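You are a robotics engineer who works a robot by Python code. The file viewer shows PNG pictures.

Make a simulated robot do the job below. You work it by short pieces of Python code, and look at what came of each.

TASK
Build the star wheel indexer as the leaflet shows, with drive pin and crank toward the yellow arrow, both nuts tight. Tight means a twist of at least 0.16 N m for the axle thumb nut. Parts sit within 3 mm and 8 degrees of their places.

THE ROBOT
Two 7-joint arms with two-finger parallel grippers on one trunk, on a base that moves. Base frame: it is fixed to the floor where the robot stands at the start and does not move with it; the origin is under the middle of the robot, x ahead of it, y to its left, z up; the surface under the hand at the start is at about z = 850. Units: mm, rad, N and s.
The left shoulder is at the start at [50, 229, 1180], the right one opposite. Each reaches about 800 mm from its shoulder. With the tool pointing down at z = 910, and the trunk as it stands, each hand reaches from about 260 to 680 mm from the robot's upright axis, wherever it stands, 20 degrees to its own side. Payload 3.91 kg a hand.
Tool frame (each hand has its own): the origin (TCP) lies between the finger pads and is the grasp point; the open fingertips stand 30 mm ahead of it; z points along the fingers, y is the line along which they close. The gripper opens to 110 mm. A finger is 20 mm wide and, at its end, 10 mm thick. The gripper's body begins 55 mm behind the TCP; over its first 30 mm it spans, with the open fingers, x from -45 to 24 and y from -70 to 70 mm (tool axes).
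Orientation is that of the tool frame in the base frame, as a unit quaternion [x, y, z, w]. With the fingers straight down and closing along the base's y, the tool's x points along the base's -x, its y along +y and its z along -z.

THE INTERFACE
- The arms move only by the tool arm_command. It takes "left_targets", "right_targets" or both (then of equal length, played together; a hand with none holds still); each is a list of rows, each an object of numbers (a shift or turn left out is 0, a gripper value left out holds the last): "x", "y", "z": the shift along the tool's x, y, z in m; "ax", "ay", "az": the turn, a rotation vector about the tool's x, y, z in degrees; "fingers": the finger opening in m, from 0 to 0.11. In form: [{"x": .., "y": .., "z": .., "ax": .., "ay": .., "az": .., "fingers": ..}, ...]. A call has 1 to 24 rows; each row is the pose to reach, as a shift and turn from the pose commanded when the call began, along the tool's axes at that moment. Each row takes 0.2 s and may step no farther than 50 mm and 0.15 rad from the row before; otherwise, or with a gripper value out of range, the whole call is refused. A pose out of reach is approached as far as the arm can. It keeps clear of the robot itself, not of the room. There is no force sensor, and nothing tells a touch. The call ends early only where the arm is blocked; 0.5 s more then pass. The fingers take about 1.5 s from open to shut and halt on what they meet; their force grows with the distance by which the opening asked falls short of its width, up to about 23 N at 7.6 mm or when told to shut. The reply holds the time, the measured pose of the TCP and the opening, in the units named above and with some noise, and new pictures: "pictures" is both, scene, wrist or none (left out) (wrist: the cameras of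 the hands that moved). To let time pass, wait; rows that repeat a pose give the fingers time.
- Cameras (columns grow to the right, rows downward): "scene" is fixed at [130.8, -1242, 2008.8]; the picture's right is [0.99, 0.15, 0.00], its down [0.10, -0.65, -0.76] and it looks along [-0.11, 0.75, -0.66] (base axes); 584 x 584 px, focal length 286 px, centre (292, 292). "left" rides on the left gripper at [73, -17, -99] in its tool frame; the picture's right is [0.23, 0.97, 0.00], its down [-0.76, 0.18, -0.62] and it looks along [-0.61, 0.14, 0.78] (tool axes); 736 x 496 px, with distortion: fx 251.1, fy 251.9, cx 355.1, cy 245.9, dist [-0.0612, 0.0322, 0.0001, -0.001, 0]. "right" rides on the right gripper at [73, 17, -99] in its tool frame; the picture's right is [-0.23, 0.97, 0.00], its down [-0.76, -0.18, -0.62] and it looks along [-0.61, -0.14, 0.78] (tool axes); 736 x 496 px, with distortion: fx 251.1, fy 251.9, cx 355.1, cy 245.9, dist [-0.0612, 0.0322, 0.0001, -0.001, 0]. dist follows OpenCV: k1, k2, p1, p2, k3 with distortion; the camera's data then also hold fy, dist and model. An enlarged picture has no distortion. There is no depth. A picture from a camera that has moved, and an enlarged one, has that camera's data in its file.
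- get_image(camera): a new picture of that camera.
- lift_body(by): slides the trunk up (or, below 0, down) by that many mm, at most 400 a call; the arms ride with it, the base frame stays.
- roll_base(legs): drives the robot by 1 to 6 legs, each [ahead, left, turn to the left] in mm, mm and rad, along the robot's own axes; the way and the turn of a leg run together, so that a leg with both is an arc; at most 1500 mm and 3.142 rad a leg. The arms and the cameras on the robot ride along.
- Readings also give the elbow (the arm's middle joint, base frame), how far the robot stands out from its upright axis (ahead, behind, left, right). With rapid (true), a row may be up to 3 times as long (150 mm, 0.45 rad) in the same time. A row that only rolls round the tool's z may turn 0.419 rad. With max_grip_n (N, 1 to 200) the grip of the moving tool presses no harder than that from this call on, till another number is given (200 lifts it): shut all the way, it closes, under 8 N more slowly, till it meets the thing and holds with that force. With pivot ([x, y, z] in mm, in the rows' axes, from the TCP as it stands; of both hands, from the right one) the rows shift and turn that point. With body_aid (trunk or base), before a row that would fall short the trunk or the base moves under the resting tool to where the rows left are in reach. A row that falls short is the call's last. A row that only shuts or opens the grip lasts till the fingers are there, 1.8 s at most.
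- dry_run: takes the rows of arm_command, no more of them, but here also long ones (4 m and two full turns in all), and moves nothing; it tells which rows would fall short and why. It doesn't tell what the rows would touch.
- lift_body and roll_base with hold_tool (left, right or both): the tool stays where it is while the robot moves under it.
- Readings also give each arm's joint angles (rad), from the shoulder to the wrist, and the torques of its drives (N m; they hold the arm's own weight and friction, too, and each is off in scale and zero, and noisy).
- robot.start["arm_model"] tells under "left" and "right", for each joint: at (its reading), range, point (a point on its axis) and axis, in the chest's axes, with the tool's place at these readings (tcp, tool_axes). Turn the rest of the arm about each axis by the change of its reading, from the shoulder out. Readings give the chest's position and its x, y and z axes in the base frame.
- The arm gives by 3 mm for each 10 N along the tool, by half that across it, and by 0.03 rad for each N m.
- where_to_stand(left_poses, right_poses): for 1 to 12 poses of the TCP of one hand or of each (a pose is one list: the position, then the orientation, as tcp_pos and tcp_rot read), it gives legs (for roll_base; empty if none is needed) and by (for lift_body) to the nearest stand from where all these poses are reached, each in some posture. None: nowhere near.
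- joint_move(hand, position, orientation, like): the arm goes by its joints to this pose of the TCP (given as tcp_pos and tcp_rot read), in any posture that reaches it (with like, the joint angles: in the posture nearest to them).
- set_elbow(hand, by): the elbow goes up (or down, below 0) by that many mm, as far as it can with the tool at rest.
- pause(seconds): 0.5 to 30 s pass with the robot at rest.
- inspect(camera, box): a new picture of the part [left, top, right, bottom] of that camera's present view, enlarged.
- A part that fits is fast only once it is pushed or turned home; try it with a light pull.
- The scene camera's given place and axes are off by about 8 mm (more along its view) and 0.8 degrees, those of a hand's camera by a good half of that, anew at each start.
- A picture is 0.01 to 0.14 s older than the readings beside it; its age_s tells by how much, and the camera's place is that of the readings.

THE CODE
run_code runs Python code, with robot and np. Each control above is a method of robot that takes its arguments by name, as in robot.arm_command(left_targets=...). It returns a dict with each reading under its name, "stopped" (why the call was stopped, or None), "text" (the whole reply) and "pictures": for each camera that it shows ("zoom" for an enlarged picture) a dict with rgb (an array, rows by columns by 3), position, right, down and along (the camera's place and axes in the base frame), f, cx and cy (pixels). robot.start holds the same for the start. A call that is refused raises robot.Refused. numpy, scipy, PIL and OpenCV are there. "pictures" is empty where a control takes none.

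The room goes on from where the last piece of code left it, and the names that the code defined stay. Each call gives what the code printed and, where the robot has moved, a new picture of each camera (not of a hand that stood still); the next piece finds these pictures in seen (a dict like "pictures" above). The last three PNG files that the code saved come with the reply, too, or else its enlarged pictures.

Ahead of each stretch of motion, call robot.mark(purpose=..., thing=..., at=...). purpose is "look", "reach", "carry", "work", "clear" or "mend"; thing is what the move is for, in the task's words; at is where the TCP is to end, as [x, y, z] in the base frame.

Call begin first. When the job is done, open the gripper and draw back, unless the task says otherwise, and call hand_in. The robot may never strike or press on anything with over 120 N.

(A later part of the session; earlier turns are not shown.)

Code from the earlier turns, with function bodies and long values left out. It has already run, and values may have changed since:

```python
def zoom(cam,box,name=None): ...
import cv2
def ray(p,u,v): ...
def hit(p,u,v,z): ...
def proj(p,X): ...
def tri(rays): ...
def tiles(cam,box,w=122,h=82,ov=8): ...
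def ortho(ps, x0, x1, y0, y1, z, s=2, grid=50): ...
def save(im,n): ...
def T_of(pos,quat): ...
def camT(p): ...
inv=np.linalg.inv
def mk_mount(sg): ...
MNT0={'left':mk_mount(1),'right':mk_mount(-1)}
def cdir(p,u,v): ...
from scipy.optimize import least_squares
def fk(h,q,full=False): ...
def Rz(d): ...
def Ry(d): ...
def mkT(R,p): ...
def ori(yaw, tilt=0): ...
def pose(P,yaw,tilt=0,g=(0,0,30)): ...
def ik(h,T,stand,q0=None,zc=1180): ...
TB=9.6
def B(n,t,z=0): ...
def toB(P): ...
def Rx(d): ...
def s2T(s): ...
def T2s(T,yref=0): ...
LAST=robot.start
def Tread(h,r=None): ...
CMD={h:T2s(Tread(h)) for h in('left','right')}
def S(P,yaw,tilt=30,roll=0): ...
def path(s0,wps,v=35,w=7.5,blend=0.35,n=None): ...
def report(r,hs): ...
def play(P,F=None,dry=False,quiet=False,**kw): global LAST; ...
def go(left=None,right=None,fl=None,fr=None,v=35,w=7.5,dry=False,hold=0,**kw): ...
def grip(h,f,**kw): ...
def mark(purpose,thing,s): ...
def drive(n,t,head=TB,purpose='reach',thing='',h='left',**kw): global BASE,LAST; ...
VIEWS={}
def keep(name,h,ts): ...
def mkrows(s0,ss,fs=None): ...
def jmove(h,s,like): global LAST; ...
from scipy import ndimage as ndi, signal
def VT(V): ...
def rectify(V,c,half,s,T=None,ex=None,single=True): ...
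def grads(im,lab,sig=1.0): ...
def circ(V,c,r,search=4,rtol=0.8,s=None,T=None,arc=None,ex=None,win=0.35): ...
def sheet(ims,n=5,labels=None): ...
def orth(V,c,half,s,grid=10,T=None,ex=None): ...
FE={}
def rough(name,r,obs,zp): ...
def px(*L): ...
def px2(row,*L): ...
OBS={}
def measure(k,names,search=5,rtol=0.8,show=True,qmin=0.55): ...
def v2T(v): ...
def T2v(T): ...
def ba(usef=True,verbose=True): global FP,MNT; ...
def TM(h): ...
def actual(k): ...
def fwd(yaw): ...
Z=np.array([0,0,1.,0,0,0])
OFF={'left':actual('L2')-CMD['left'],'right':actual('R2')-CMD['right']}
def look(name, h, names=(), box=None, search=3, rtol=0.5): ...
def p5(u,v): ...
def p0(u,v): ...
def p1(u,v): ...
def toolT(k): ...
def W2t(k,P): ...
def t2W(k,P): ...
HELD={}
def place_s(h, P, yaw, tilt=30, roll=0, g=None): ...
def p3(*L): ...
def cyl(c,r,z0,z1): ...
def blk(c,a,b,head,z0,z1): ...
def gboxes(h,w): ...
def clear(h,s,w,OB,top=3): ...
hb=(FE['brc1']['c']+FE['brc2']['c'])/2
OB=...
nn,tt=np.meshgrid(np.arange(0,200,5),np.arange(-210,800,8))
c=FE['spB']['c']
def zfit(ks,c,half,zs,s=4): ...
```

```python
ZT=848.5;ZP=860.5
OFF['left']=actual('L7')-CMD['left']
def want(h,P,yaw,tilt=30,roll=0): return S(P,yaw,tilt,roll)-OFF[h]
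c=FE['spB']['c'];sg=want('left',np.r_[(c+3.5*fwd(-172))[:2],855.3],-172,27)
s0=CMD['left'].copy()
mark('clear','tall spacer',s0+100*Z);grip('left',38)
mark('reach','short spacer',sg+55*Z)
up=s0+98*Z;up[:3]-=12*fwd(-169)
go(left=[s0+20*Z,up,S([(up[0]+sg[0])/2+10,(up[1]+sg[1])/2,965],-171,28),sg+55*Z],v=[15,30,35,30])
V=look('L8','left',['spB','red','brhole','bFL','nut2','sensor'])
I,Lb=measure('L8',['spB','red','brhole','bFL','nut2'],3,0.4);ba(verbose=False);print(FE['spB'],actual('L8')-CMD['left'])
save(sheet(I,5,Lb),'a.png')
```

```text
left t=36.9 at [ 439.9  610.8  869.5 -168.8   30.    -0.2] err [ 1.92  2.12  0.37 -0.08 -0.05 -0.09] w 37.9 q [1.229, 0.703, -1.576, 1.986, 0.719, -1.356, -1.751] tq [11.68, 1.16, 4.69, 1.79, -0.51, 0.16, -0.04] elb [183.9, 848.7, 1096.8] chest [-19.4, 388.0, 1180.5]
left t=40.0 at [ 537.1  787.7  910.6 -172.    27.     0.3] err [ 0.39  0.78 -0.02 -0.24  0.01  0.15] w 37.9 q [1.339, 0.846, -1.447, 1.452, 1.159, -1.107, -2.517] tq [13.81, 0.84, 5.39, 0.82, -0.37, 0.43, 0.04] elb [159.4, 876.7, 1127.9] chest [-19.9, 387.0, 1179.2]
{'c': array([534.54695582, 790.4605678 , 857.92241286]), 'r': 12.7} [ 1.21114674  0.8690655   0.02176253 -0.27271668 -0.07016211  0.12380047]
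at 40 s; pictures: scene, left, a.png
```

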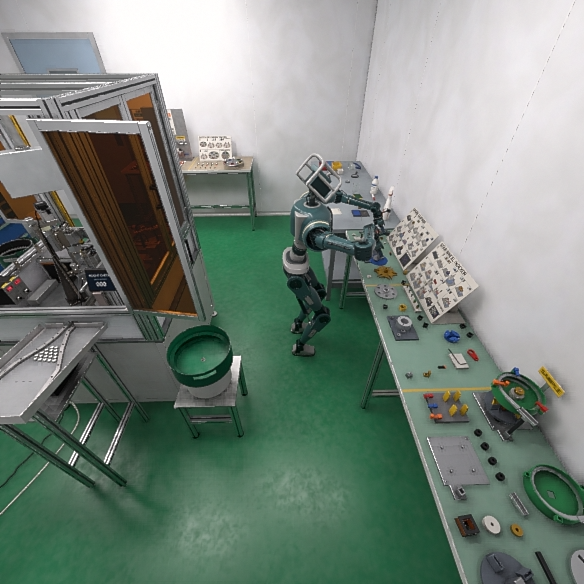

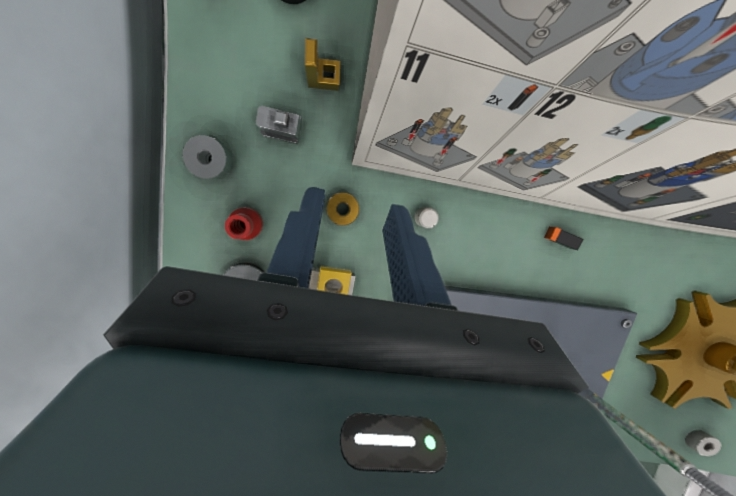

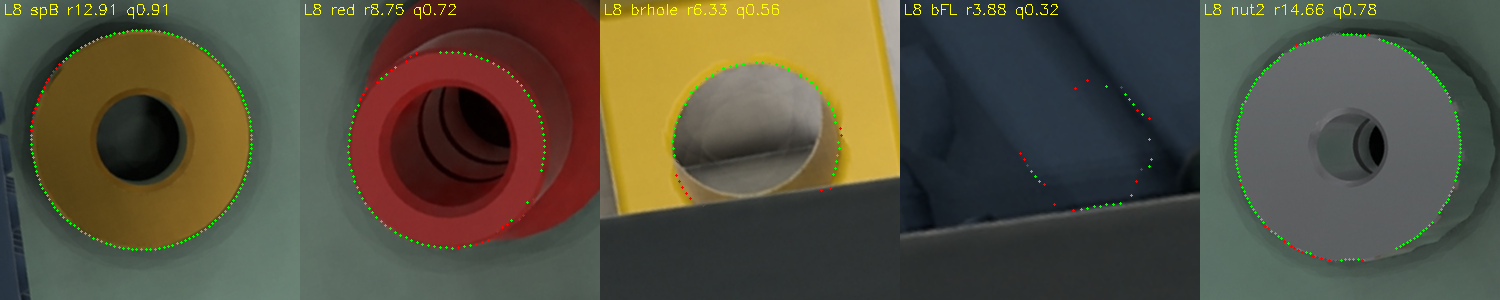

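```python
OFF['left']=actual('L8')-CMD['left']
c=FE['spB']['c'];sg=want('left',np.r_[(c+4.5*fwd(-172))[:2],854.9],-172,27)
mark('reach','short spacer',sg)
sa=sg+25*Z
go(left=[sa,sg],v=[15,8])
V=look('L9','left',['spB','red','nut2']);I,Lb=measure('L9',['spB','red','nut2'],2.5,0.4);ba(verbose=False);print(FE['spB'],actual('L9'))
g=W2t('L9',FE['spB']['c']);print(g);g[1]=0;HELD['left']=g
OFF['left']=actual('L9')-CMD['left']
grip('left',0)
assert 22<LAST['left_width']<27
ax=FE['axD']['c'];s1=place_s('left',[ax[0],ax[1],ax[2]+10+6],-172,27)
mark('carry','short spacer',s1)
s0=CMD['left'].copy();mid=(s0+s1)/2;mid[2]=990
go(left=[s0+60*Z,S([s0[0]-15,s0[1]-45,975],-172,27),s1+10*Z,s1],v=[20,30,35,8])
V=look('L10','left',[dict(c=ax+[0,0,16],r=13),'bFL','bFR','bNL','axS','startop'])
I,Lb=measure('L10',['bFL','bFR','bNL','axD','axS','startop'],2.5,0.4);ba(verbose=False)
m=circ(V,t2W('L10',HELD['left']),12.8,2,0.5);I.append(m['dbg']);Lb.append('held');print(m['c'],m['r'],m['q'],FE['axD'],actual('L10')-CMD['left'])
save(sheet(I,7,Lb),'a.png');save(V['ts'][0]['rgb'],'b.png')
```

```text
left t=41.7 at [ 539.1  791.8  854.4 -172.1   27.     0.1] err [ 1.31  1.59 -0.51 -0.4  -0.06  0.25] w 37.9 q [1.241, 0.813, -1.468, 1.377, 1.103, -0.99, -2.519] tq [12.52, 1.06, 4.46, 1.55, -0.03, 0.29, 0.14] elb [157.4, 870.4, 1106.4] chest [-20.0, 386.9, 1179.3]
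{'c': array([534.242756  , 790.3643376 , 858.29984805]), 'r': 12.7} [ 539.05389427  791.66952764  853.71153771 -172.17410508   27.11538824    0.17424368]
[-2.31026559  0.65188408 23.66431659]
left t=42.2 at [ 538.2  788.7  853.9 -172.2   27.2   -0.1] err [ 0.41 -1.5  -0.95 -0.46  0.17  0.01] w 24.8 q [1.241, 0.813, -1.47, 1.384, 1.093, -0.993, -2.508] tq [12.6, 3.25, 4.02, 0.28, -0.41, -0.02, -0.08] elb [157.4, 870.4, 1106.4] chest [-20.1, 386.8, 1179.3]
left t=45.7 at [ 454.4  524.   979.8 -171.6   26.9   -0.5] err [ 0.9   2.   -0.05 -0.08 -0.02 -0.18] w 24.7 q [1.464, 0.442, -1.466, 1.909, 1.031, -1.587, -1.749] tq [14.22, -0.48, 5.43, 0.28, -0.48, 0.06, 0.02] elb [249.2, 786.8, 1150.6] chest [-19.4, 386.7, 1180.2]
[449.115405   523.15189893 984.05201541] 12.748871661458534 0.6405228758169934 {'c': array([449.92926483, 522.78692512, 967.22030993]), 'r': 3} [ 0.11263774  1.928797   -0.34061346 -0.04020414  0.1288065  -0.08090826]
at 46 s; pictures: scene, left, b.png
```

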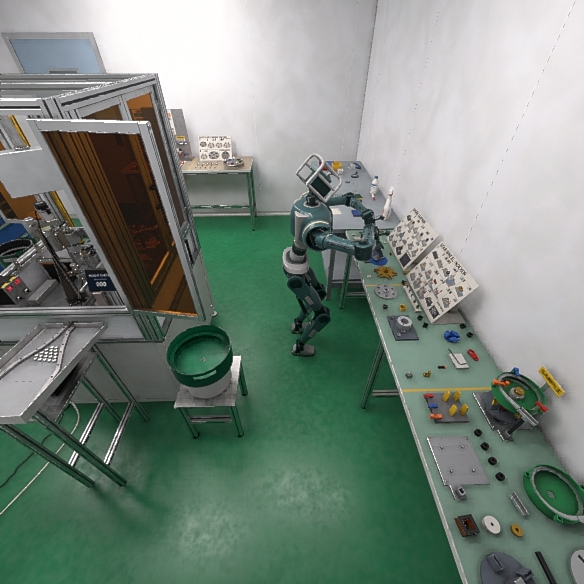

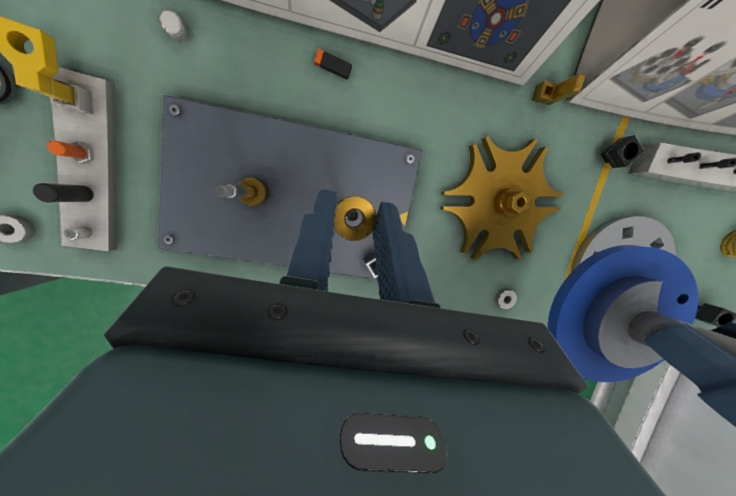

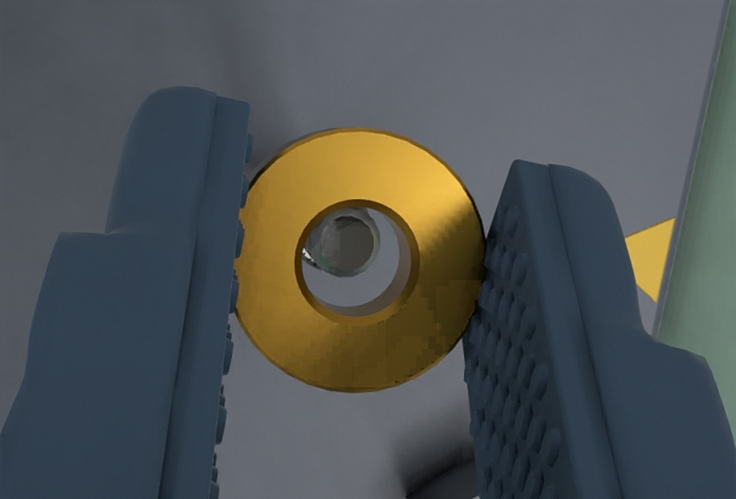

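```python
HELD['left']=W2t('L10',m['c']);OFF['left']=actual('L10')-CMD['left']
ax=FE['axD']['c'];s2=place_s('left',[ax[0],ax[1],ZP+10+0.7],-172,27)
mark('carry','short spacer',s2)
sa=s2.copy();sa[2]=CMD['left'][2]-4;sb=s2.copy();sb[2]=sa[2]-30
go(left=[sa,sb,s2+8*Z,s2],v=[3,7,15,6])
V=look('L11','left',[dict(c=ax*[1,1,0]+[0,0,871],r=16),'bFL','bFR','bNL'])
I,Lb=measure('L11',['bFL','bFR','bNL'],2.5,0.4);ba(verbose=False)
m=circ(V,t2W('L11',HELD['left']),12.8,2,0.5);print(m['c'],m['r'],m['q'],actual('L11')-CMD['left'])
save(V['ts'][0]['rgb'],'b.png')
assert np.linalg.norm(m['c'][:2]-ax[:2])<1.5
OFF['left']=actual('L11')-CMD['left']
s0=CMD['left'].copy();mark('clear','short spacer',s0+115*Z);grip('left',36)
c=FE['pin']['c'];sp=want('left',np.r_[(c+2*fwd(-172))[:2],925],-172,30)
mark('reach','drive pin',sp)
up=s0+112*Z;up[:3]-=15*fwd(-172)
go(left=[s0+20*Z,up,S([385,690,975],-172,29),sp],v=[15,30,35,30])
```

```text
left t=48.7 at [ 453.6  522.9  867.4 -172.    27.1    0.2] err [-0.78  1.36  0.45 -0.06  0.24  0.08] w 24.7 q [1.274, 0.44, -1.607, 1.84, 0.796, -1.401, -1.71] tq [12.19, 0.1, 4.94, 2.08, -0.34, 0.06, 0.02] elb [237.6, 784.7, 1094.6] chest [-19.3, 386.7, 1180.2]
[449.64378342 523.00504945 871.19450366] 12.794739657086867 0.5228758169934641 [-0.20275871  2.05791029 -0.33286007 -0.05626595  0.29590617 -0.0096302 ]
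left t=49.3 at [ 453.8  525.1  867.6 -172.    27.     0.1] err [-0.53  3.56  0.63 -0.06  0.13  0.07] w 35.5 q [1.274, 0.442, -1.609, 1.84, 0.796, -1.4, -1.712] tq [12.81, -0.14, 5.12, 1.68, -0.44, 0.02, 0.0] elb [236.7, 786.8, 1096.3] chest [-19.4, 386.7, 1180.2]
left t=52.8 at [ 342.9  757.8  927.6 -172.2   29.5   -0.2] err [ 0.58  2.64  2.26 -0.29 -0.2  -0.22] w 35.5 q [1.271, 1.382, -1.485, 2.311, 0.953, -1.15, -2.138] tq [7.21, 2.43, 4.74, 1.24, -0.37, 0.24, -0.04] elb [4.6, 930.1, 1155.6] chest [-19.3, 387.2, 1178.6]
at 53 s; pictures: scene, left, b.png
```

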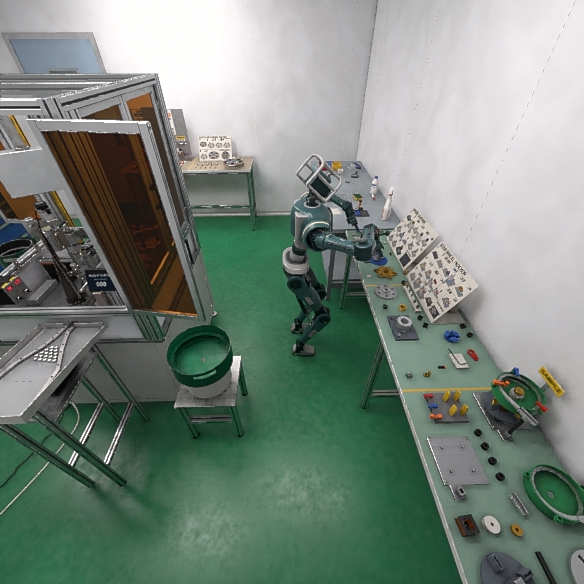

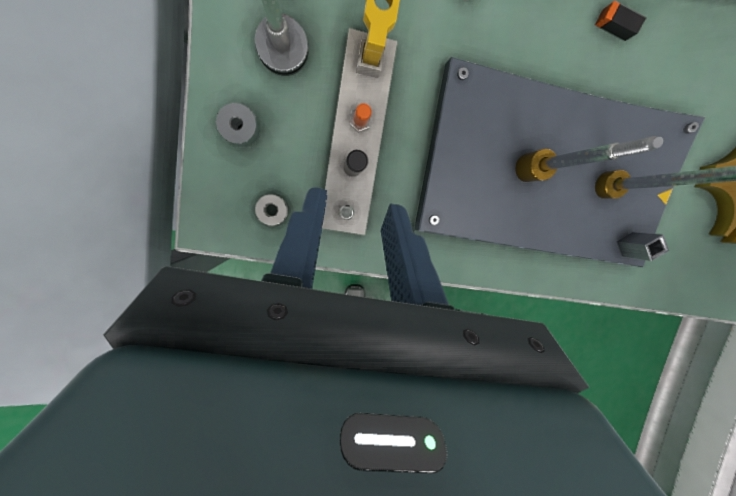

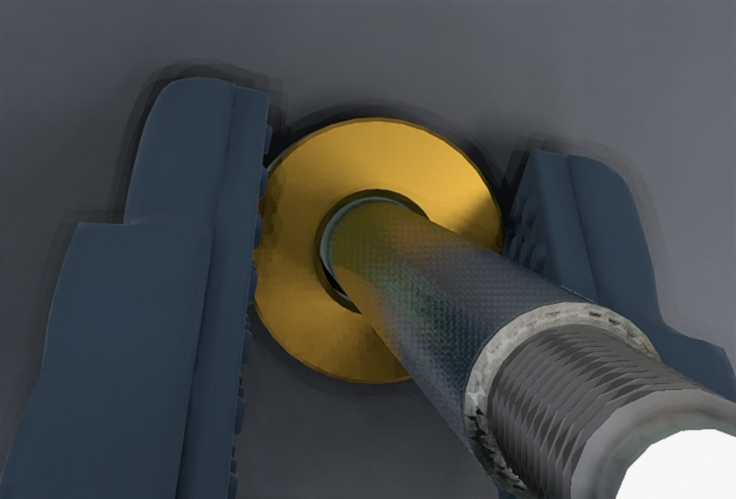

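```python
def ngon(n,af,per=14,trim=0.8):
    # flats' normals at headings 0, 360/n, ...
    P=[];N=[];hl=af/2*np.tan(np.pi/n)*trim
    for k in range(n):
        a=2*np.pi*k/n;nn=np.array([np.cos(a),np.sin(a)]);t=np.array([-nn[1],nn[0]])
        for u in np.linspace(-hl,hl,per):P.append(nn*af/2+t*u);N.append(nn)
    return np.array(P),np.array(N)
def R2(a): a=np.radians(a);return np.array([[np.cos(a),-np.sin(a)],[np.sin(a),np.cos(a)]])
def shape(V,c,PN,ang,search=2.5,atol=4,otol=0.3,s=None,T=None,win=0.35,fitoff=True,size=300,gmin=1.0,ex=None):
    T=VT(V) if T is None else T;c=np.asarray(c,float);P,N=PN;rad=np.linalg.norm(P,axis=1).max();ex=np.eye(3) if ex is None else ex
    s=s or float(np.clip(1450/np.linalg.norm(c-T[:3,3])*1.1,3,12));s=min(s,600/(rad+search))
    half=rad+search+otol+2;im,lab,g=rectify(V,c,half,s,T,ex)
    gx,gy=grads(im,lab,1.2);m=len(g);c0=(m-1)/2;ci=int(c0)
    Jxx=(gx*gx).sum(-1);Jyy=(gy*gy).sum(-1);Jxy=(gx*gy).sum(-1);mag=np.sqrt(Jxx+Jyy)+1e-6;wgt=np.tanh(mag/4)/mag**2
    a=(Jxx-Jyy)*wgt;b=2*Jxy*wgt;ns=int(search*s);best=(-9,);da=np.degrees(1.5/s/rad)
    for an in np.arange(ang-atol,ang+atol+1e-6,da):
        R=R2(an);Nw=N@R.T
        for o in np.arange(-otol,otol+1e-6,0.15):
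            Pw=(P+o*N)@R.T;acc=np.zeros((2*ns+1,2*ns+1))
            for p,n in zip(Pw,Nw):
                i=ci+int(round(-p[0]*s));j=ci+int(round(-p[1]*s));x,y=-n[1],-n[0];acc+=a[i-ns:i+ns+1,j-ns:j+ns+1]*(x*x-y*y)+b[i-ns:i+ns+1,j-ns:j+ns+1]*2*x*y
            k=np.unravel_index(acc.argmax(),acc.shape)
            if acc[k]>best[0]:best=(acc[k],(c0-(ci+k[0]-ns))/s,(c0-(ci+k[1]-ns))/s,an,o)
    x=np.array(best[1:],float);w=max(2.5/s,win)
    for it in range(2):
        R=R2(x[2]);Nw=N@R.T;Pw=(P+x[3]*N)@R.T+x[:2];tt=np.linspace(-w,w,21);Q=Pw[:,None]+Nw[:,None]*tt[None,:,None];U=c0-Q[...,1]*s;Vv=c0-Q[...,0]*s
        G=np.sqrt(sum((ndi.map_coordinates(gx[...,k],[Vv,U],order=1)*Nw[:,1:2]+ndi.map_coordinates(gy[...,k],[Vv,U],order=1)*Nw[:,0:1])**2 for k in range(3)))
        k=G.argmax(1);I=np.arange(len(P));ok=(k>0)&(k<20)&(G[I,k]>gmin);k=np.clip(k,1,19)
        off=0.5*(G[I,k-1]-G[I,k+1])/(G[I,k-1]-2*G[I,k]+G[I,k+1]-1e-9);E=(Pw+Nw*(tt[k]+off*(tt[1]-tt[0]))[:,None])[ok]
        if ok.sum()<8:return None
        xx=x.copy()
        so=least_squares(lambda y:np.r_[((((E-y[:2])@R2(y[2]))-P[ok])*N[ok]).sum(1)*s-y[3]*s,(0.5 if fitoff else 300)*y[3],0.01*(y[:3]-xx[:3])],x,loss='cauchy',f_scale=0.6);x=so.x
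    inl=np.abs(so.fun[:-4])<1.2;C=c+ex[:,0]*x[0]+ex[:,1]*x[1]
    z=size/m;dbg=cv2.resize(np.clip(255*(np.clip(im,0,255)/255)**0.7,0,255).astype(np.uint8),(size,size),interpolation=cv2.INTER_AREA if z<1 else cv2.INTER_CUBIC)
    for e,o in zip(E,inl):cv2.circle(dbg,(int((c0-e[1]*s+.5)*z),int((c0-e[0]*s+.5)*z)),1,(0,255,0) if o else (255,0,0),-1)
    d=T[:3,:3].T@(C-T[:3,3])
    return dict(c=C,ang=x[2],off=x[3],r=x[3],q=inl.sum()/len(P),d=d/np.linalg.norm(d),dist=np.linalg.norm(d),dbg=dbg)
def show(ms,n=None,name='a.png'):
    ms={k:m for k,m in ms.items() if m is not None}
    for k,m in ms.items():print(k,m['c'].round(2),'r/off %.2f q %.2f'%(m['r'],m['q']),('ang %.2f'%m['ang']) if 'ang' in m else '')
    save(sheet([m['dbg'] for m in ms.values()],n or min(6,len(ms)),list(ms)),name)
M={}
for k in('R1','R2','L2','R3','R4'): M[k+'hex']=shape(VIEWS[k],FE['drvtop']['c'],ngon(6,18),-32,2,4,0.6)
M['R4disc']=circ(VIEWS['R4'],FE['drvdisc']['c'],55.5,2,0.8)
gT=W2t('R4',FE['drvtop']['c']);gD=W2t('R4',FE['drvdisc']['c']);gH=W2t('R4',FE['drvhole']['c']);print(gT,gD,gH)
V=look('R6','right',[dict(c=t2W('R5',gT),r=13),dict(c=t2W('R5',gH),r=6),dict(c=t2W('R5',gD),r=57),'dial','bFR','bFL','bNL','axD','axS'])
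measure('R6',['dial','bFR','bFL','bNL','axD','axS'],2.5,0.4);ba(verbose=False)
dy=actual('R6')[3]-actual('R4')[3]
M['hex']=shape(V,t2W('R6',gT),ngon(6,18),-32+dy,2.5,4,0.6);M['disc']=circ(V,t2W('R6',gD),55.5,3,0.8);M['hole']=circ(V,t2W('R6',gH),4.2,3,0.3)
show(M,5);print(dy,actual('R6'))
```

```text
[ 7.91678144  0.32848394 -2.26857007] [-23.21028031   0.07939924  51.41649875] [-11.38834114  43.01409014  58.39259622]
R1hex [ 625.76 -281.3   918.98] r/off 0.10 q 1.00 ang -32.04
R2hex [ 625.76 -281.26  918.98] r/off 0.01 q 0.99 ang -31.98
L2hex [ 625.71 -281.25  918.98] r/off 0.03 q 1.00 ang -32.08
R3hex [ 625.98 -281.31  918.98] r/off -0.67 q 0.80 ang -31.86
R4hex [ 625.64 -281.14  918.98] r/off -0.68 q 0.82 ang -32.04
R4disc [ 625.67 -281.2   856.93] r/off 56.00 q 0.71 
hex [ 448.03  300.46 1042.09] r/off 0.02 q 0.92 ang -51.08
disc [447.78 300.01 980.04] r/off 55.92 q 0.72 
hole [476.14 265.18 980.03] r/off 4.27 q 0.92 
-18.758684175960923 [ 456.17110985  303.51551053 1010.16439565  201.37996856   29.86090582    0.20972183]
at 53 s; pictures: a.png
```

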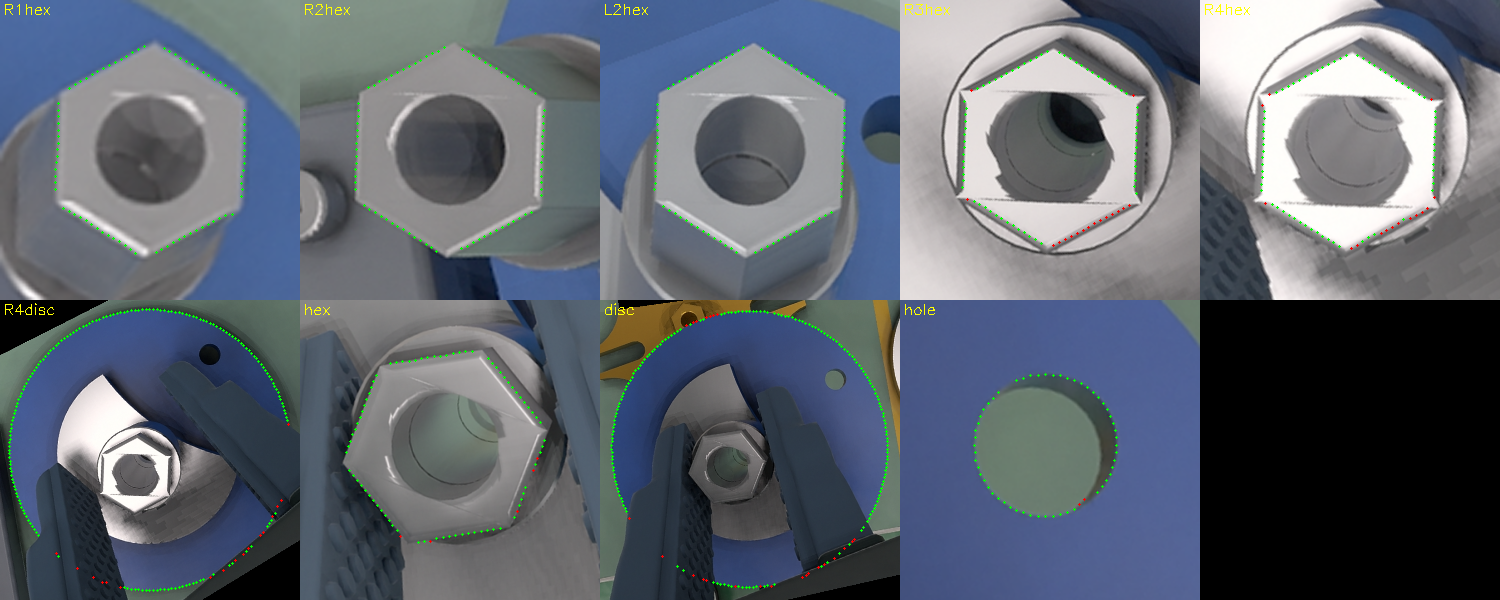

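```python
def frame(o,z,head):
    z=np.asarray(z,float);z=z/np.linalg.norm(z);x=Rz(head)[:,0];x=x-z*(x@z);x/=np.linalg.norm(x);return mkT(np.c_[x,np.cross(z,x),z],o)
HF={}
def put(h,P,head,yref):
    s=T2s(mkT(Rz(head),P)@inv(HF[h]),yref);return s-OFF[h]
d=FE['axD']['c']-FE['axS']['c'];HP=np.degrees(np.arctan2(d[1],d[0]));print('plate heading',HP,np.hypot(*d[:2]))
d=M['hole']['c']-M['disc']['c'];HF['right']=inv(toolT('R6'))@frame(M['disc']['c'],M['hex']['c']-M['disc']['c'],np.degrees(np.arctan2(d[1],d[0])))
OFF['right']=actual('R6')-CMD['right']
ax=FE['axD']['c'];s1=put('right',[ax[0],ax[1],ax[2]+8.5+6],HP,172);print(s1)
mid=(CMD['right']+s1)/2;mid[2]=s1[2]+14
go(right=[mid,s1+10*Z,s1],v=[30,30,6],dry=True)
mark('carry','driver wheel',s1);go(right=[mid,s1+10*Z,s1],v=[30,30,6])
def drvfit(k,extra=('bFR','bFL','bNL','axS','startop','w1')):
    p0=robot.get_image(camera='right')['pictures']['right'];Tp=camT(p0)@inv(MNT0['right'])@HF['right']
    V=look(k,'right',[dict(c=(Tp@[0,0,62,1])[:3],r=13),dict(c=(Tp@[45,0,0,1])[:3],r=6),dict(c=Tp[:3,3],r=57)]+list(extra))
    I,Lb=measure(k,extra,2.5,0.4,qmin=0.75);print(Lb);ba(verbose=False);Tp=toolT(k)@HF['right']
    M={'hex':shape(V,(Tp@[0,0,62.05,1])[:3],ngon(6,18),HP,2,3,0.1),'disc':circ(V,Tp[:3,3],56,2,0.3),'hole':circ(V,(Tp@[45,0,0,1])[:3],4.2,2,0.3)}
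    show(M);print('axle',FE['axD']['c'],'off',actual(k)-CMD['right']);return M
M=drvfit('R7')
```

```text
plate heading -80.18571723912899 90.03588017350643
[ 458.16741929  518.88346722 1012.51558153  172.1532122    30.36274329   -0.30354544]
11 rows; every row is in reach
right t=55.3 at [ 458.9  522.5 1011.9  172.4   30.4   -0.3] err [ 0.71  3.63 -0.59  0.2   0.06  0.01] w 23.1 q [1.829, 0.021, -1.778, 1.58, 1.316, -1.522, -1.248] tq [15.56, 2.34, 8.05, -2.76, -1.04, -0.18, -0.05] elb [366.4, 241.6, 1257.4] chest [-19.8, 387.7, 1181.5]
['R7 bFR r4.20 q1.00', 'R7 bFL r4.41 q0.97', 'R7 axS r2.97 q0.77', 'R7 startop r5.31 q1.00', 'R7 w1 r12.94 q0.97']
hex [ 450.3   523.67 1043.  ] r/off 0.04 q 0.81 ang -80.12
disc [450.65 524.05 980.95] r/off 56.00 q 0.67 
hole [458.41 479.7  980.82] r/off 4.26 q 1.00 
axle [449.96319654 522.75271105 967.31530422] off [ 1.10579461  3.77785609 -1.35058284  0.19866189  0.02610979 -0.01537847]
at 55 s; pictures: scene, right, a.png
```

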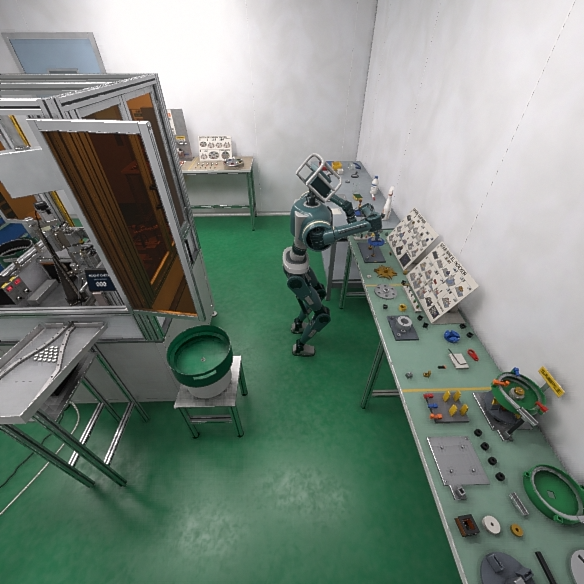

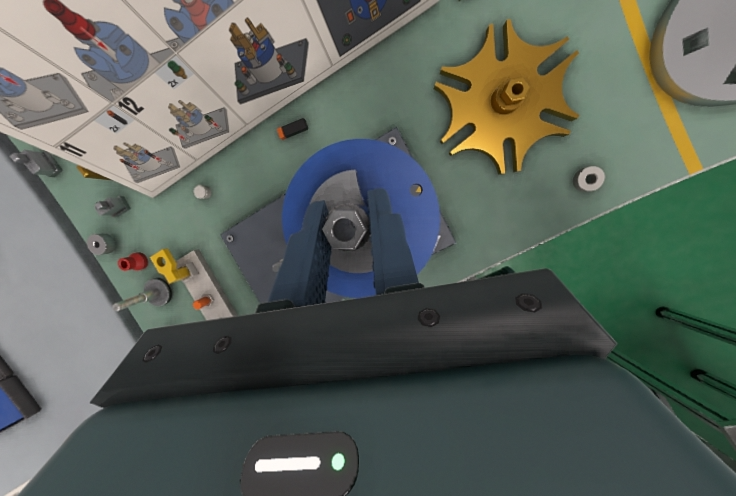

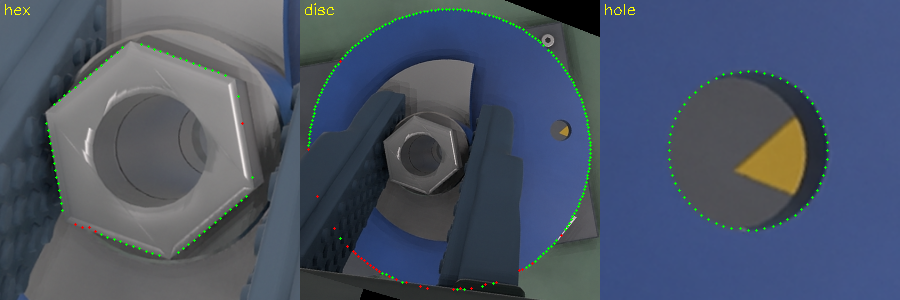

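```python
d=M['hole']['c']-M['disc']['c'];HF['right']=inv(toolT('R7'))@frame(M['disc']['c'],M['hex']['c']-M['disc']['c']+[0.15,0.15,0],np.degrees(np.arctan2(d[1],d[0])))
OFF['right']=actual('R7')-CMD['right']
ax=FE['axD']['c'];s1=put('right',[ax[0],ax[1],ax[2]+8.5+2],HP,172);s2=put('right',[ax[0],ax[1],930+8.5],HP,172)
mark('carry','driver wheel',put('right',[ax[0],ax[1],879.5],HP,172));go(right=[s1,s2],v=[2.5,6])
M=drvfit('R8',('bFR','bFL','axS','startop','w1'))
```

```text
right t=57.5 at [458.7 521.4 969.7 171.9  30.2   0.4] err [ 1.16  3.7  -0.35 -0.12  0.04  0.5 ] w 23.1 q [1.756, 0.002, -1.833, 1.573, 1.257, -1.489, -1.206] tq [14.83, 1.59, 7.8, -2.03, -0.62, -0.19, -0.03] elb [368.2, 246.9, 1232.0] chest [-19.6, 387.7, 1181.5]
['R8 bFR r4.32 q0.92', 'R8 bFL r4.43 q0.98', 'R8 axS r2.97 q0.83', 'R8 startop r5.33 q1.00', 'R8 w1 r13.01 q0.96']
hex [ 449.62  523.08 1000.7 ] r/off 0.01 q 0.88 ang -80.68
disc [449.62 522.55 938.65] r/off 55.94 q 0.76 
hole [457.02 478.32 938.97] r/off 4.26 q 1.00 
axle [449.99188133 522.72599715 967.33776707] off [ 0.85399486  3.91467291 -1.20660232 -0.16553128 -0.0057271   0.42094596]
at 58 s; pictures: scene, right, a.png
```

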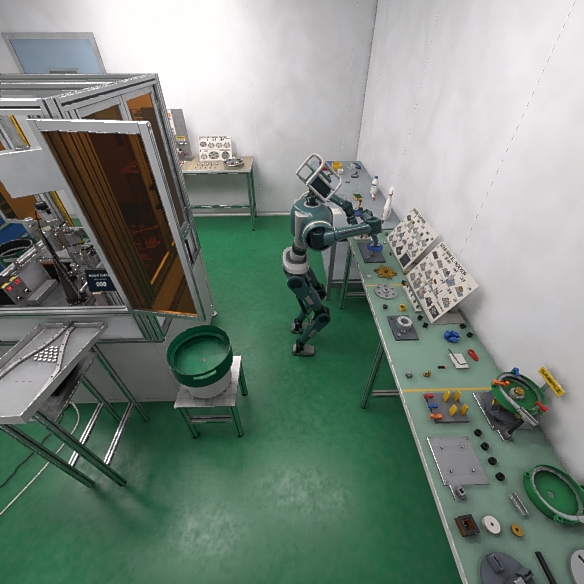

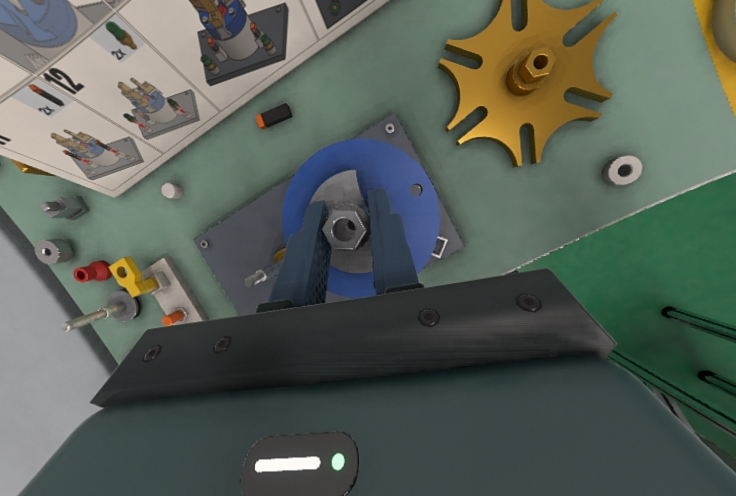

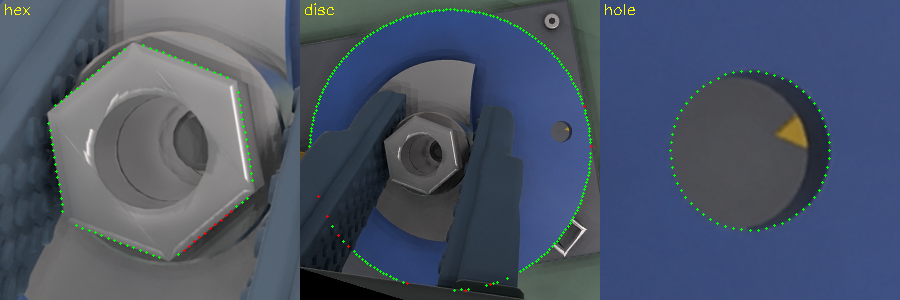

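```python
s3=CMD['right'].copy();s3[2]-=938.65-879.3;s3[3]+=0.3;s3[0]+=0.2
mark('carry','driver wheel',s3);go(right=[s3+8*Z,s3],v=[10,4])
M=drvfit('R9',('bFR','bFL','startop','w1'))
assert abs(M['disc']['r']-56)<0.3 and M['disc']['c'][2]<880.6
mark('clear','driver wheel',s3+95*Z);grip('right',38)
c=FE['startop']['c']
save(np.hstack([orth(VIEWS['L1'],[c[0],c[1],856.5],85,5,0),orth(VIEWS['R1'],[c[0],c[1],856.5],85,5,0)]),'b.png')
```

```text
right t=60.1 at [458.7 520.  910.2 172.4  30.2  -0.1] err [ 0.89  2.29 -0.52  0.09 -0.   -0.07] w 23.1 q [1.665, -0.016, -1.922, 1.552, 1.166, -1.403, -1.157] tq [16.15, 1.85, 7.1, -1.6, -0.7, -0.96, -0.04] elb [369.5, 253.0, 1202.4] chest [-19.1, 389.9, 1178.7]
['R9 bFR r4.35 q0.78', 'R9 bFL r4.46 q0.93']
hex [450.02 522.04 941.63] r/off 0.02 q 0.80 ang -80.00
disc [449.9  522.1  879.58] r/off 55.97 q 0.75 
hole [457.8  477.8  879.57] r/off 4.24 q 0.88 
axle [450.0122956  522.68712298 967.36468729] off [ 1.06528326  3.18405845 -0.94745049  0.1115766  -0.15560322  0.02522037]
right t=61.3 at [458.5 519.8 909.9 172.4  30.2  -0.1] err [ 0.69  2.09 -0.82  0.09 -0.   -0.07] w 38.3 q [1.663, -0.016, -1.923, 1.55, 1.166, -1.403, -1.157] tq [13.51, 0.2, 6.31, -1.84, -0.48, -0.11, -0.05] elb [368.8, 256.6, 1202.5] chest [-19.5, 389.6, 1178.7]
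at 61 s; pictures: scene, right, a.png, b.png
```

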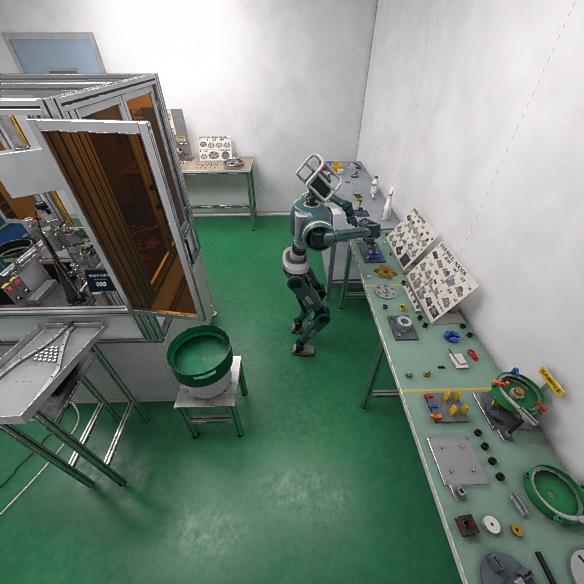

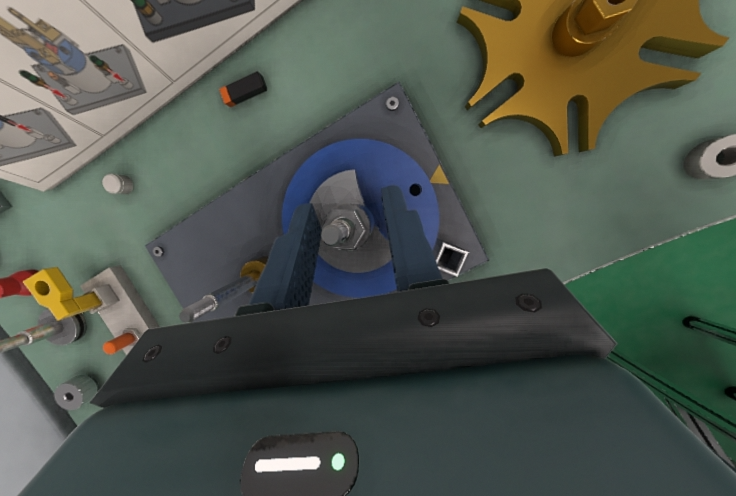

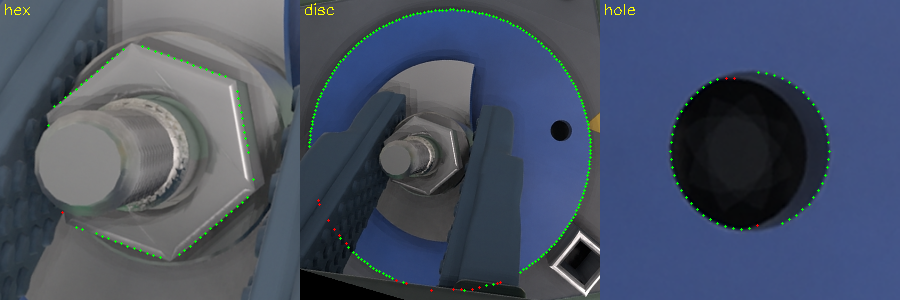

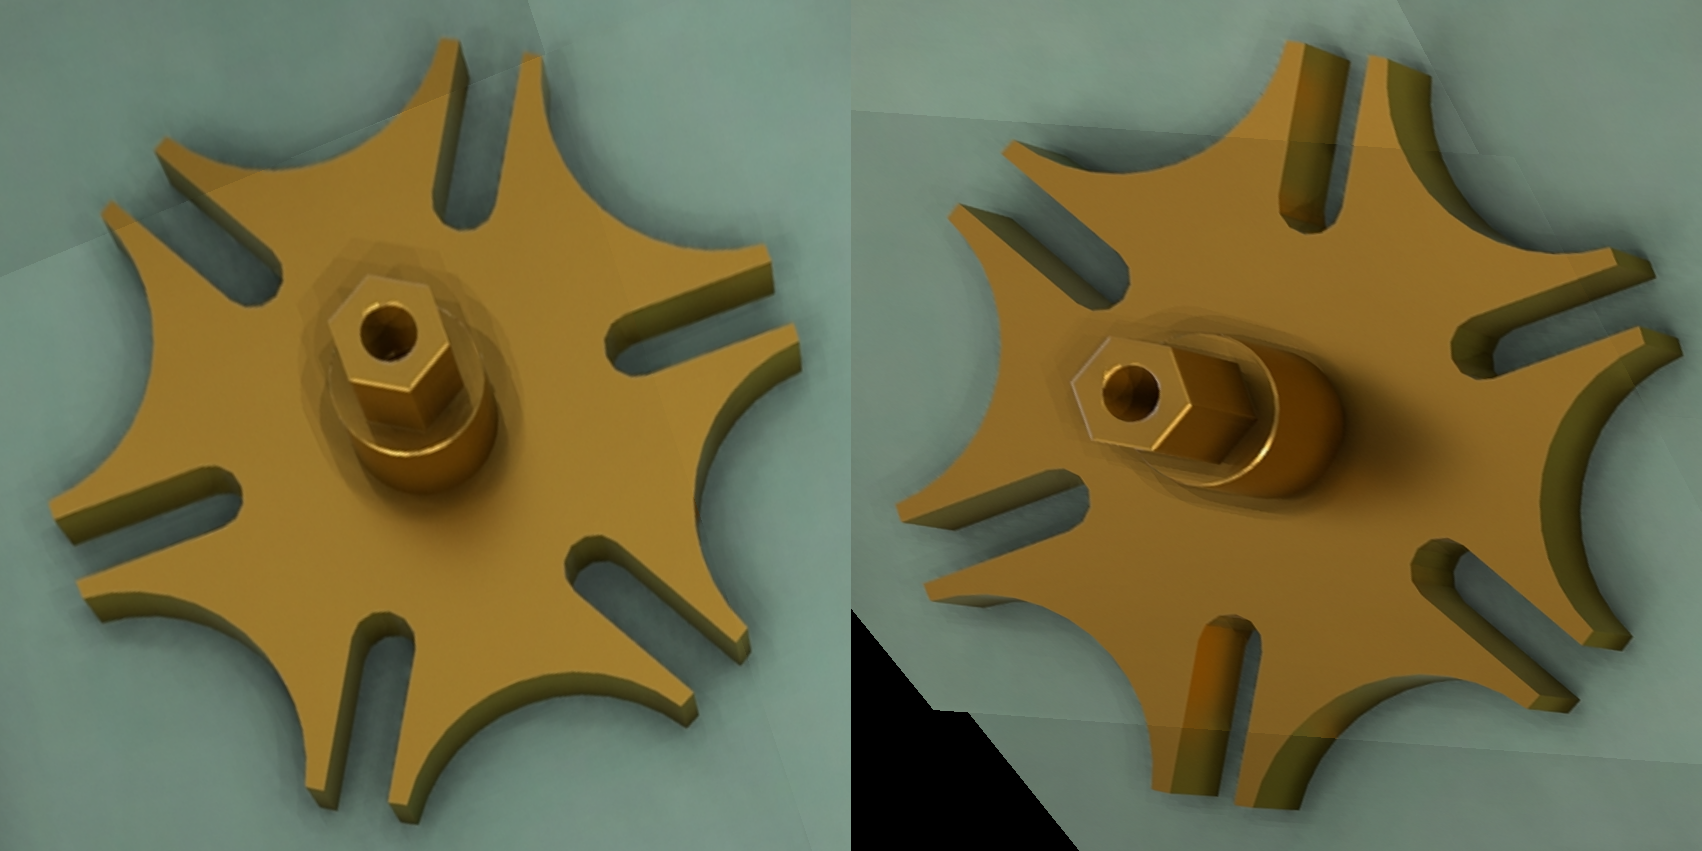

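```python
OFF['right']=actual('R9')-CMD['right']
M={}
for k in('L1','R1','R0','R8'):M[k]=shape(VIEWS[k],FE['startop']['c'],ngon(6,21),-10,1.5,3,0.8)
show(M,name='c.png')
c=FE['startop']['c']
OB['drv']=np.vstack([cyl(FE['axD']['c'],12,879,942),cyl(FE['axD']['c'],32,879,890),cyl(FE['axD']['c'],56,870,879.5)])
for tilt in(15,20,25,30):
    print(tilt,clear('right',S(np.r_[(FE['axS']['c']+3*fwd(219.8))[:2],907],219.8,tilt),34,OB,3))
ss=want('right',np.r_[(c+3*fwd(199.7))[:2],935],199.7,22)
s0=CMD['right'].copy();up=s0+72*Z;up[:3]-=10*fwd(172)
mark('reach','star wheel',ss);go(right=[s0+20*Z,up,S([495,420,985],187,26),ss],v=[15,30,35,30],fr=36)
V=look('L12','left',['pin','handle','sensor','w2','nut1','bNL','bFL','bFR',dict(c=np.array([457.8,477.8,879.5]),r=6)])
I,Lb=measure('L12',['handle','sensor','w2','nut1','bNL','bFL','bFR'],2.5,0.4);print(Lb);ba(verbose=False);print(actual('L12')-CMD['left'])
save(np.hstack([orth(VIEWS[k],[340,757,872],20,14,5) for k in('L12','L5','L0')]),'a.png')
```

```text
L1 [521.15 346.58 882.77] r/off -0.33 q 1.00 ang -10.30
R1 [521.   346.46 882.77] r/off -0.33 q 1.00 ang -10.35
R0 [521.14 346.52 882.77] r/off -0.39 q 1.00 ang -9.97
R8 [521.19 346.4  882.77] r/off -0.46 q 1.00 ang -10.17
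15 [(12.1, 'axS', 'mid-1'), (15.8, 'axD', 'rail'), (26.0, 'drv', 'tip1')]
20 [(11.8, 'axD', 'rail'), (12.1, 'axS', 'mid-1'), (25.3, 'drv', 'tip1')]
25 [(9.5, 'axD', 'rail'), (12.1, 'axS', 'mid-1'), (24.6, 'drv', 'tip1')]
30 [(8.2, 'axD', 'rail'), (12.1, 'axS', 'mid-1'), (23.9, 'drv', 'tip1')]
right t=63.9 at [523.6 345.1 935.9 199.5  22.1  -0.1] err [ 0.72  0.78 -0.04 -0.09 -0.03 -0.04] w 35.9 q [1.74, 0.675, -1.916, 1.833, 1.285, -1.107, -2.042] tq [13.06, -0.7, 6.84, -1.85, -0.44, 0.32, -0.02] elb [351.6, 42.9, 1215.4] chest [-19.5, 389.6, 1179.1]
['L12 handle r7.89 q1.00', 'L12 sensor r5.91 q1.00', 'L12 w2 r12.94 q0.83', 'L12 nut1 r14.56 q0.87', 'L12 bNL r3.90 q0.80', 'L12 bFL r4.38 q0.98', 'L12 bFR r4.49 q0.87']
[ 0.62946197  3.01431124  0.25930791 -0.24262855 -0.11679293 -0.20462243]
at 64 s; pictures: scene, right, c.png, a.png
```

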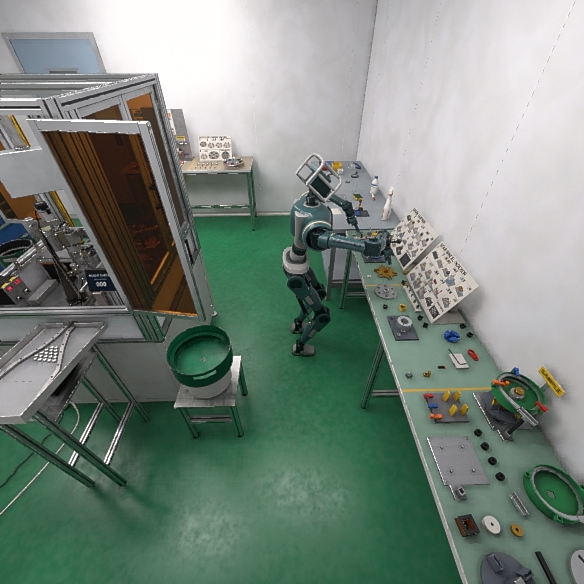

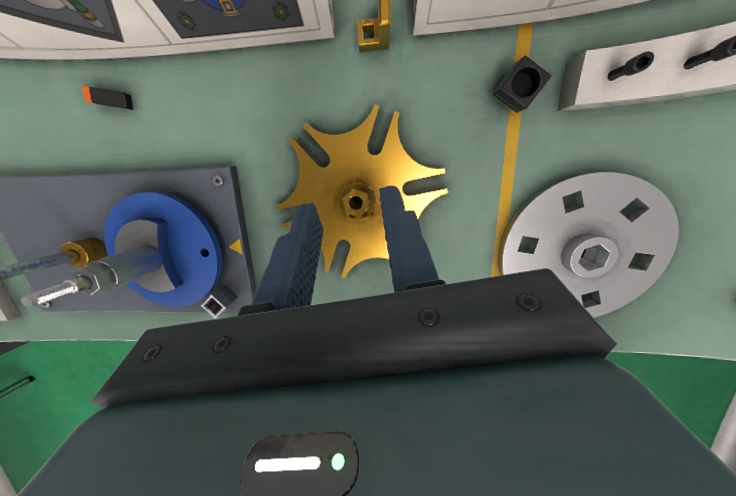

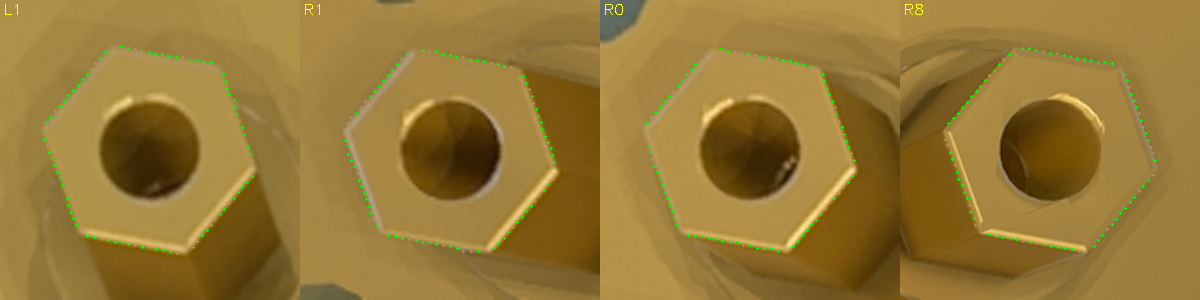

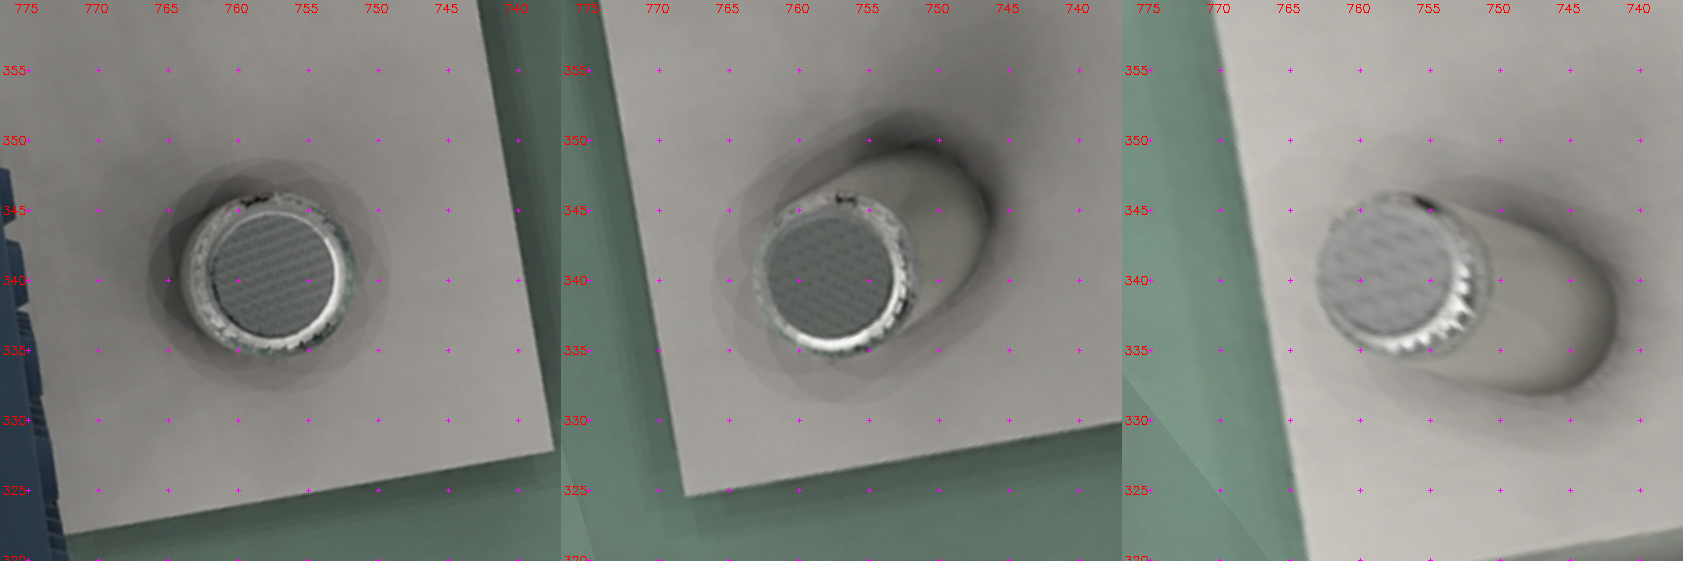

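```python
FE['pin'].update(c=np.array([340.4,757.5,872.6]),r=4.5,sg=1)
for k in('L12','L5'):print(measure(k,['pin'],1,0.2)[1])
ba(verbose=False);print(FE['pin'])
OFF['left']=actual('L12')-CMD['left']
c=FE['pin']['c'];sg=want('left',np.r_[(c+4*fwd(-172))[:2],867.2],-172,30)
mark('reach','drive pin',sg);go(left=[sg+25*Z,sg],v=[15,8],fl=26)
V=look('L13','left',['pin','handle','sensor','w2','nut1','bNL'])
print(measure('L13',['handle','sensor','w2','nut1','bNL'],2.5,0.4)[1],measure('L13',['pin'],2.5,0.15)[1]);ba(verbose=False)
OFF['left']=actual('L13')-CMD['left'];g=W2t('L13',FE['pin']['c']);print(actual('L13'),g,FE['pin'])
save(V['ts'][0]['rgb'],'a.png')
V=look('R10','right',['startop','bFR',dict(c=np.array([457.8,477.8,879.5]),r=6),dict(c=np.array([450,522,879.5]),r=57),'dial'])
print(measure('R10',['startop','bFR','dial'],2.5,0.4)[1]);ba(verbose=False)
show({'hole':circ(V,[457.8,477.8,879.3],4.25,2,0.2),'disc':circ(V,[450,522.5,879.3],56,2,0.3),'pin':OBS['L13','pin']},name='b.png')
```

```text
['L12 pin r4.38 q0.85']
['L5 pin r4.42 q0.73']
{'c': array([340.26144868, 757.59085155, 872.2846415 ]), 'r': 4.5, 'sg': 1}
left t=65.7 at [ 344.7  756.7  865.7 -172.1   29.9    0.3] err [ 1.06  1.57 -1.24 -0.38 -0.17  0.12] w 25.6 q [1.127, 1.332, -1.56, 2.239, 0.744, -1.019, -2.044] tq [6.95, 2.84, 4.37, 1.67, -0.56, 0.3, 0.01] elb [14.1, 927.2, 1142.4] chest [-19.5, 389.6, 1179.1]
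['L13 handle r8.02 q0.99', 'L13 sensor r6.00 q0.99', 'L13 w2 r12.87 q0.45', 'L13 nut1 r14.69 q0.91', 'L13 bNL r3.94 q0.78'] ['L13 pin r4.44 q0.55']
[ 343.83575418  756.65631176  865.58024309 -172.15847548   29.91973132    0.25527934] [ 0.44702552 -1.33616189 22.44787843] {'c': array([340.30149848, 757.54877155, 872.34280568]), 'r': 4.5, 'sg': 1}
['R10 startop r5.35 q0.98', 'R10 bFR r4.40 q0.87', 'R10 dial r68.24 q0.77']
Traceback (most recent call last):
  File "code43", line 13, in <module>
    show({'hole':circ(V,[457.8,477.8,879.3],4.25,2,0.2),'disc':circ(V,[450,522.5,879.3],56,2,0.3),'pin':OBS['L13','pin']},name='b.png')
                                                                                                        ~~~^^^^^^^^^^^^^
KeyError: ('L13', 'pin')
at 66 s; pictures: scene, left, a.png
```

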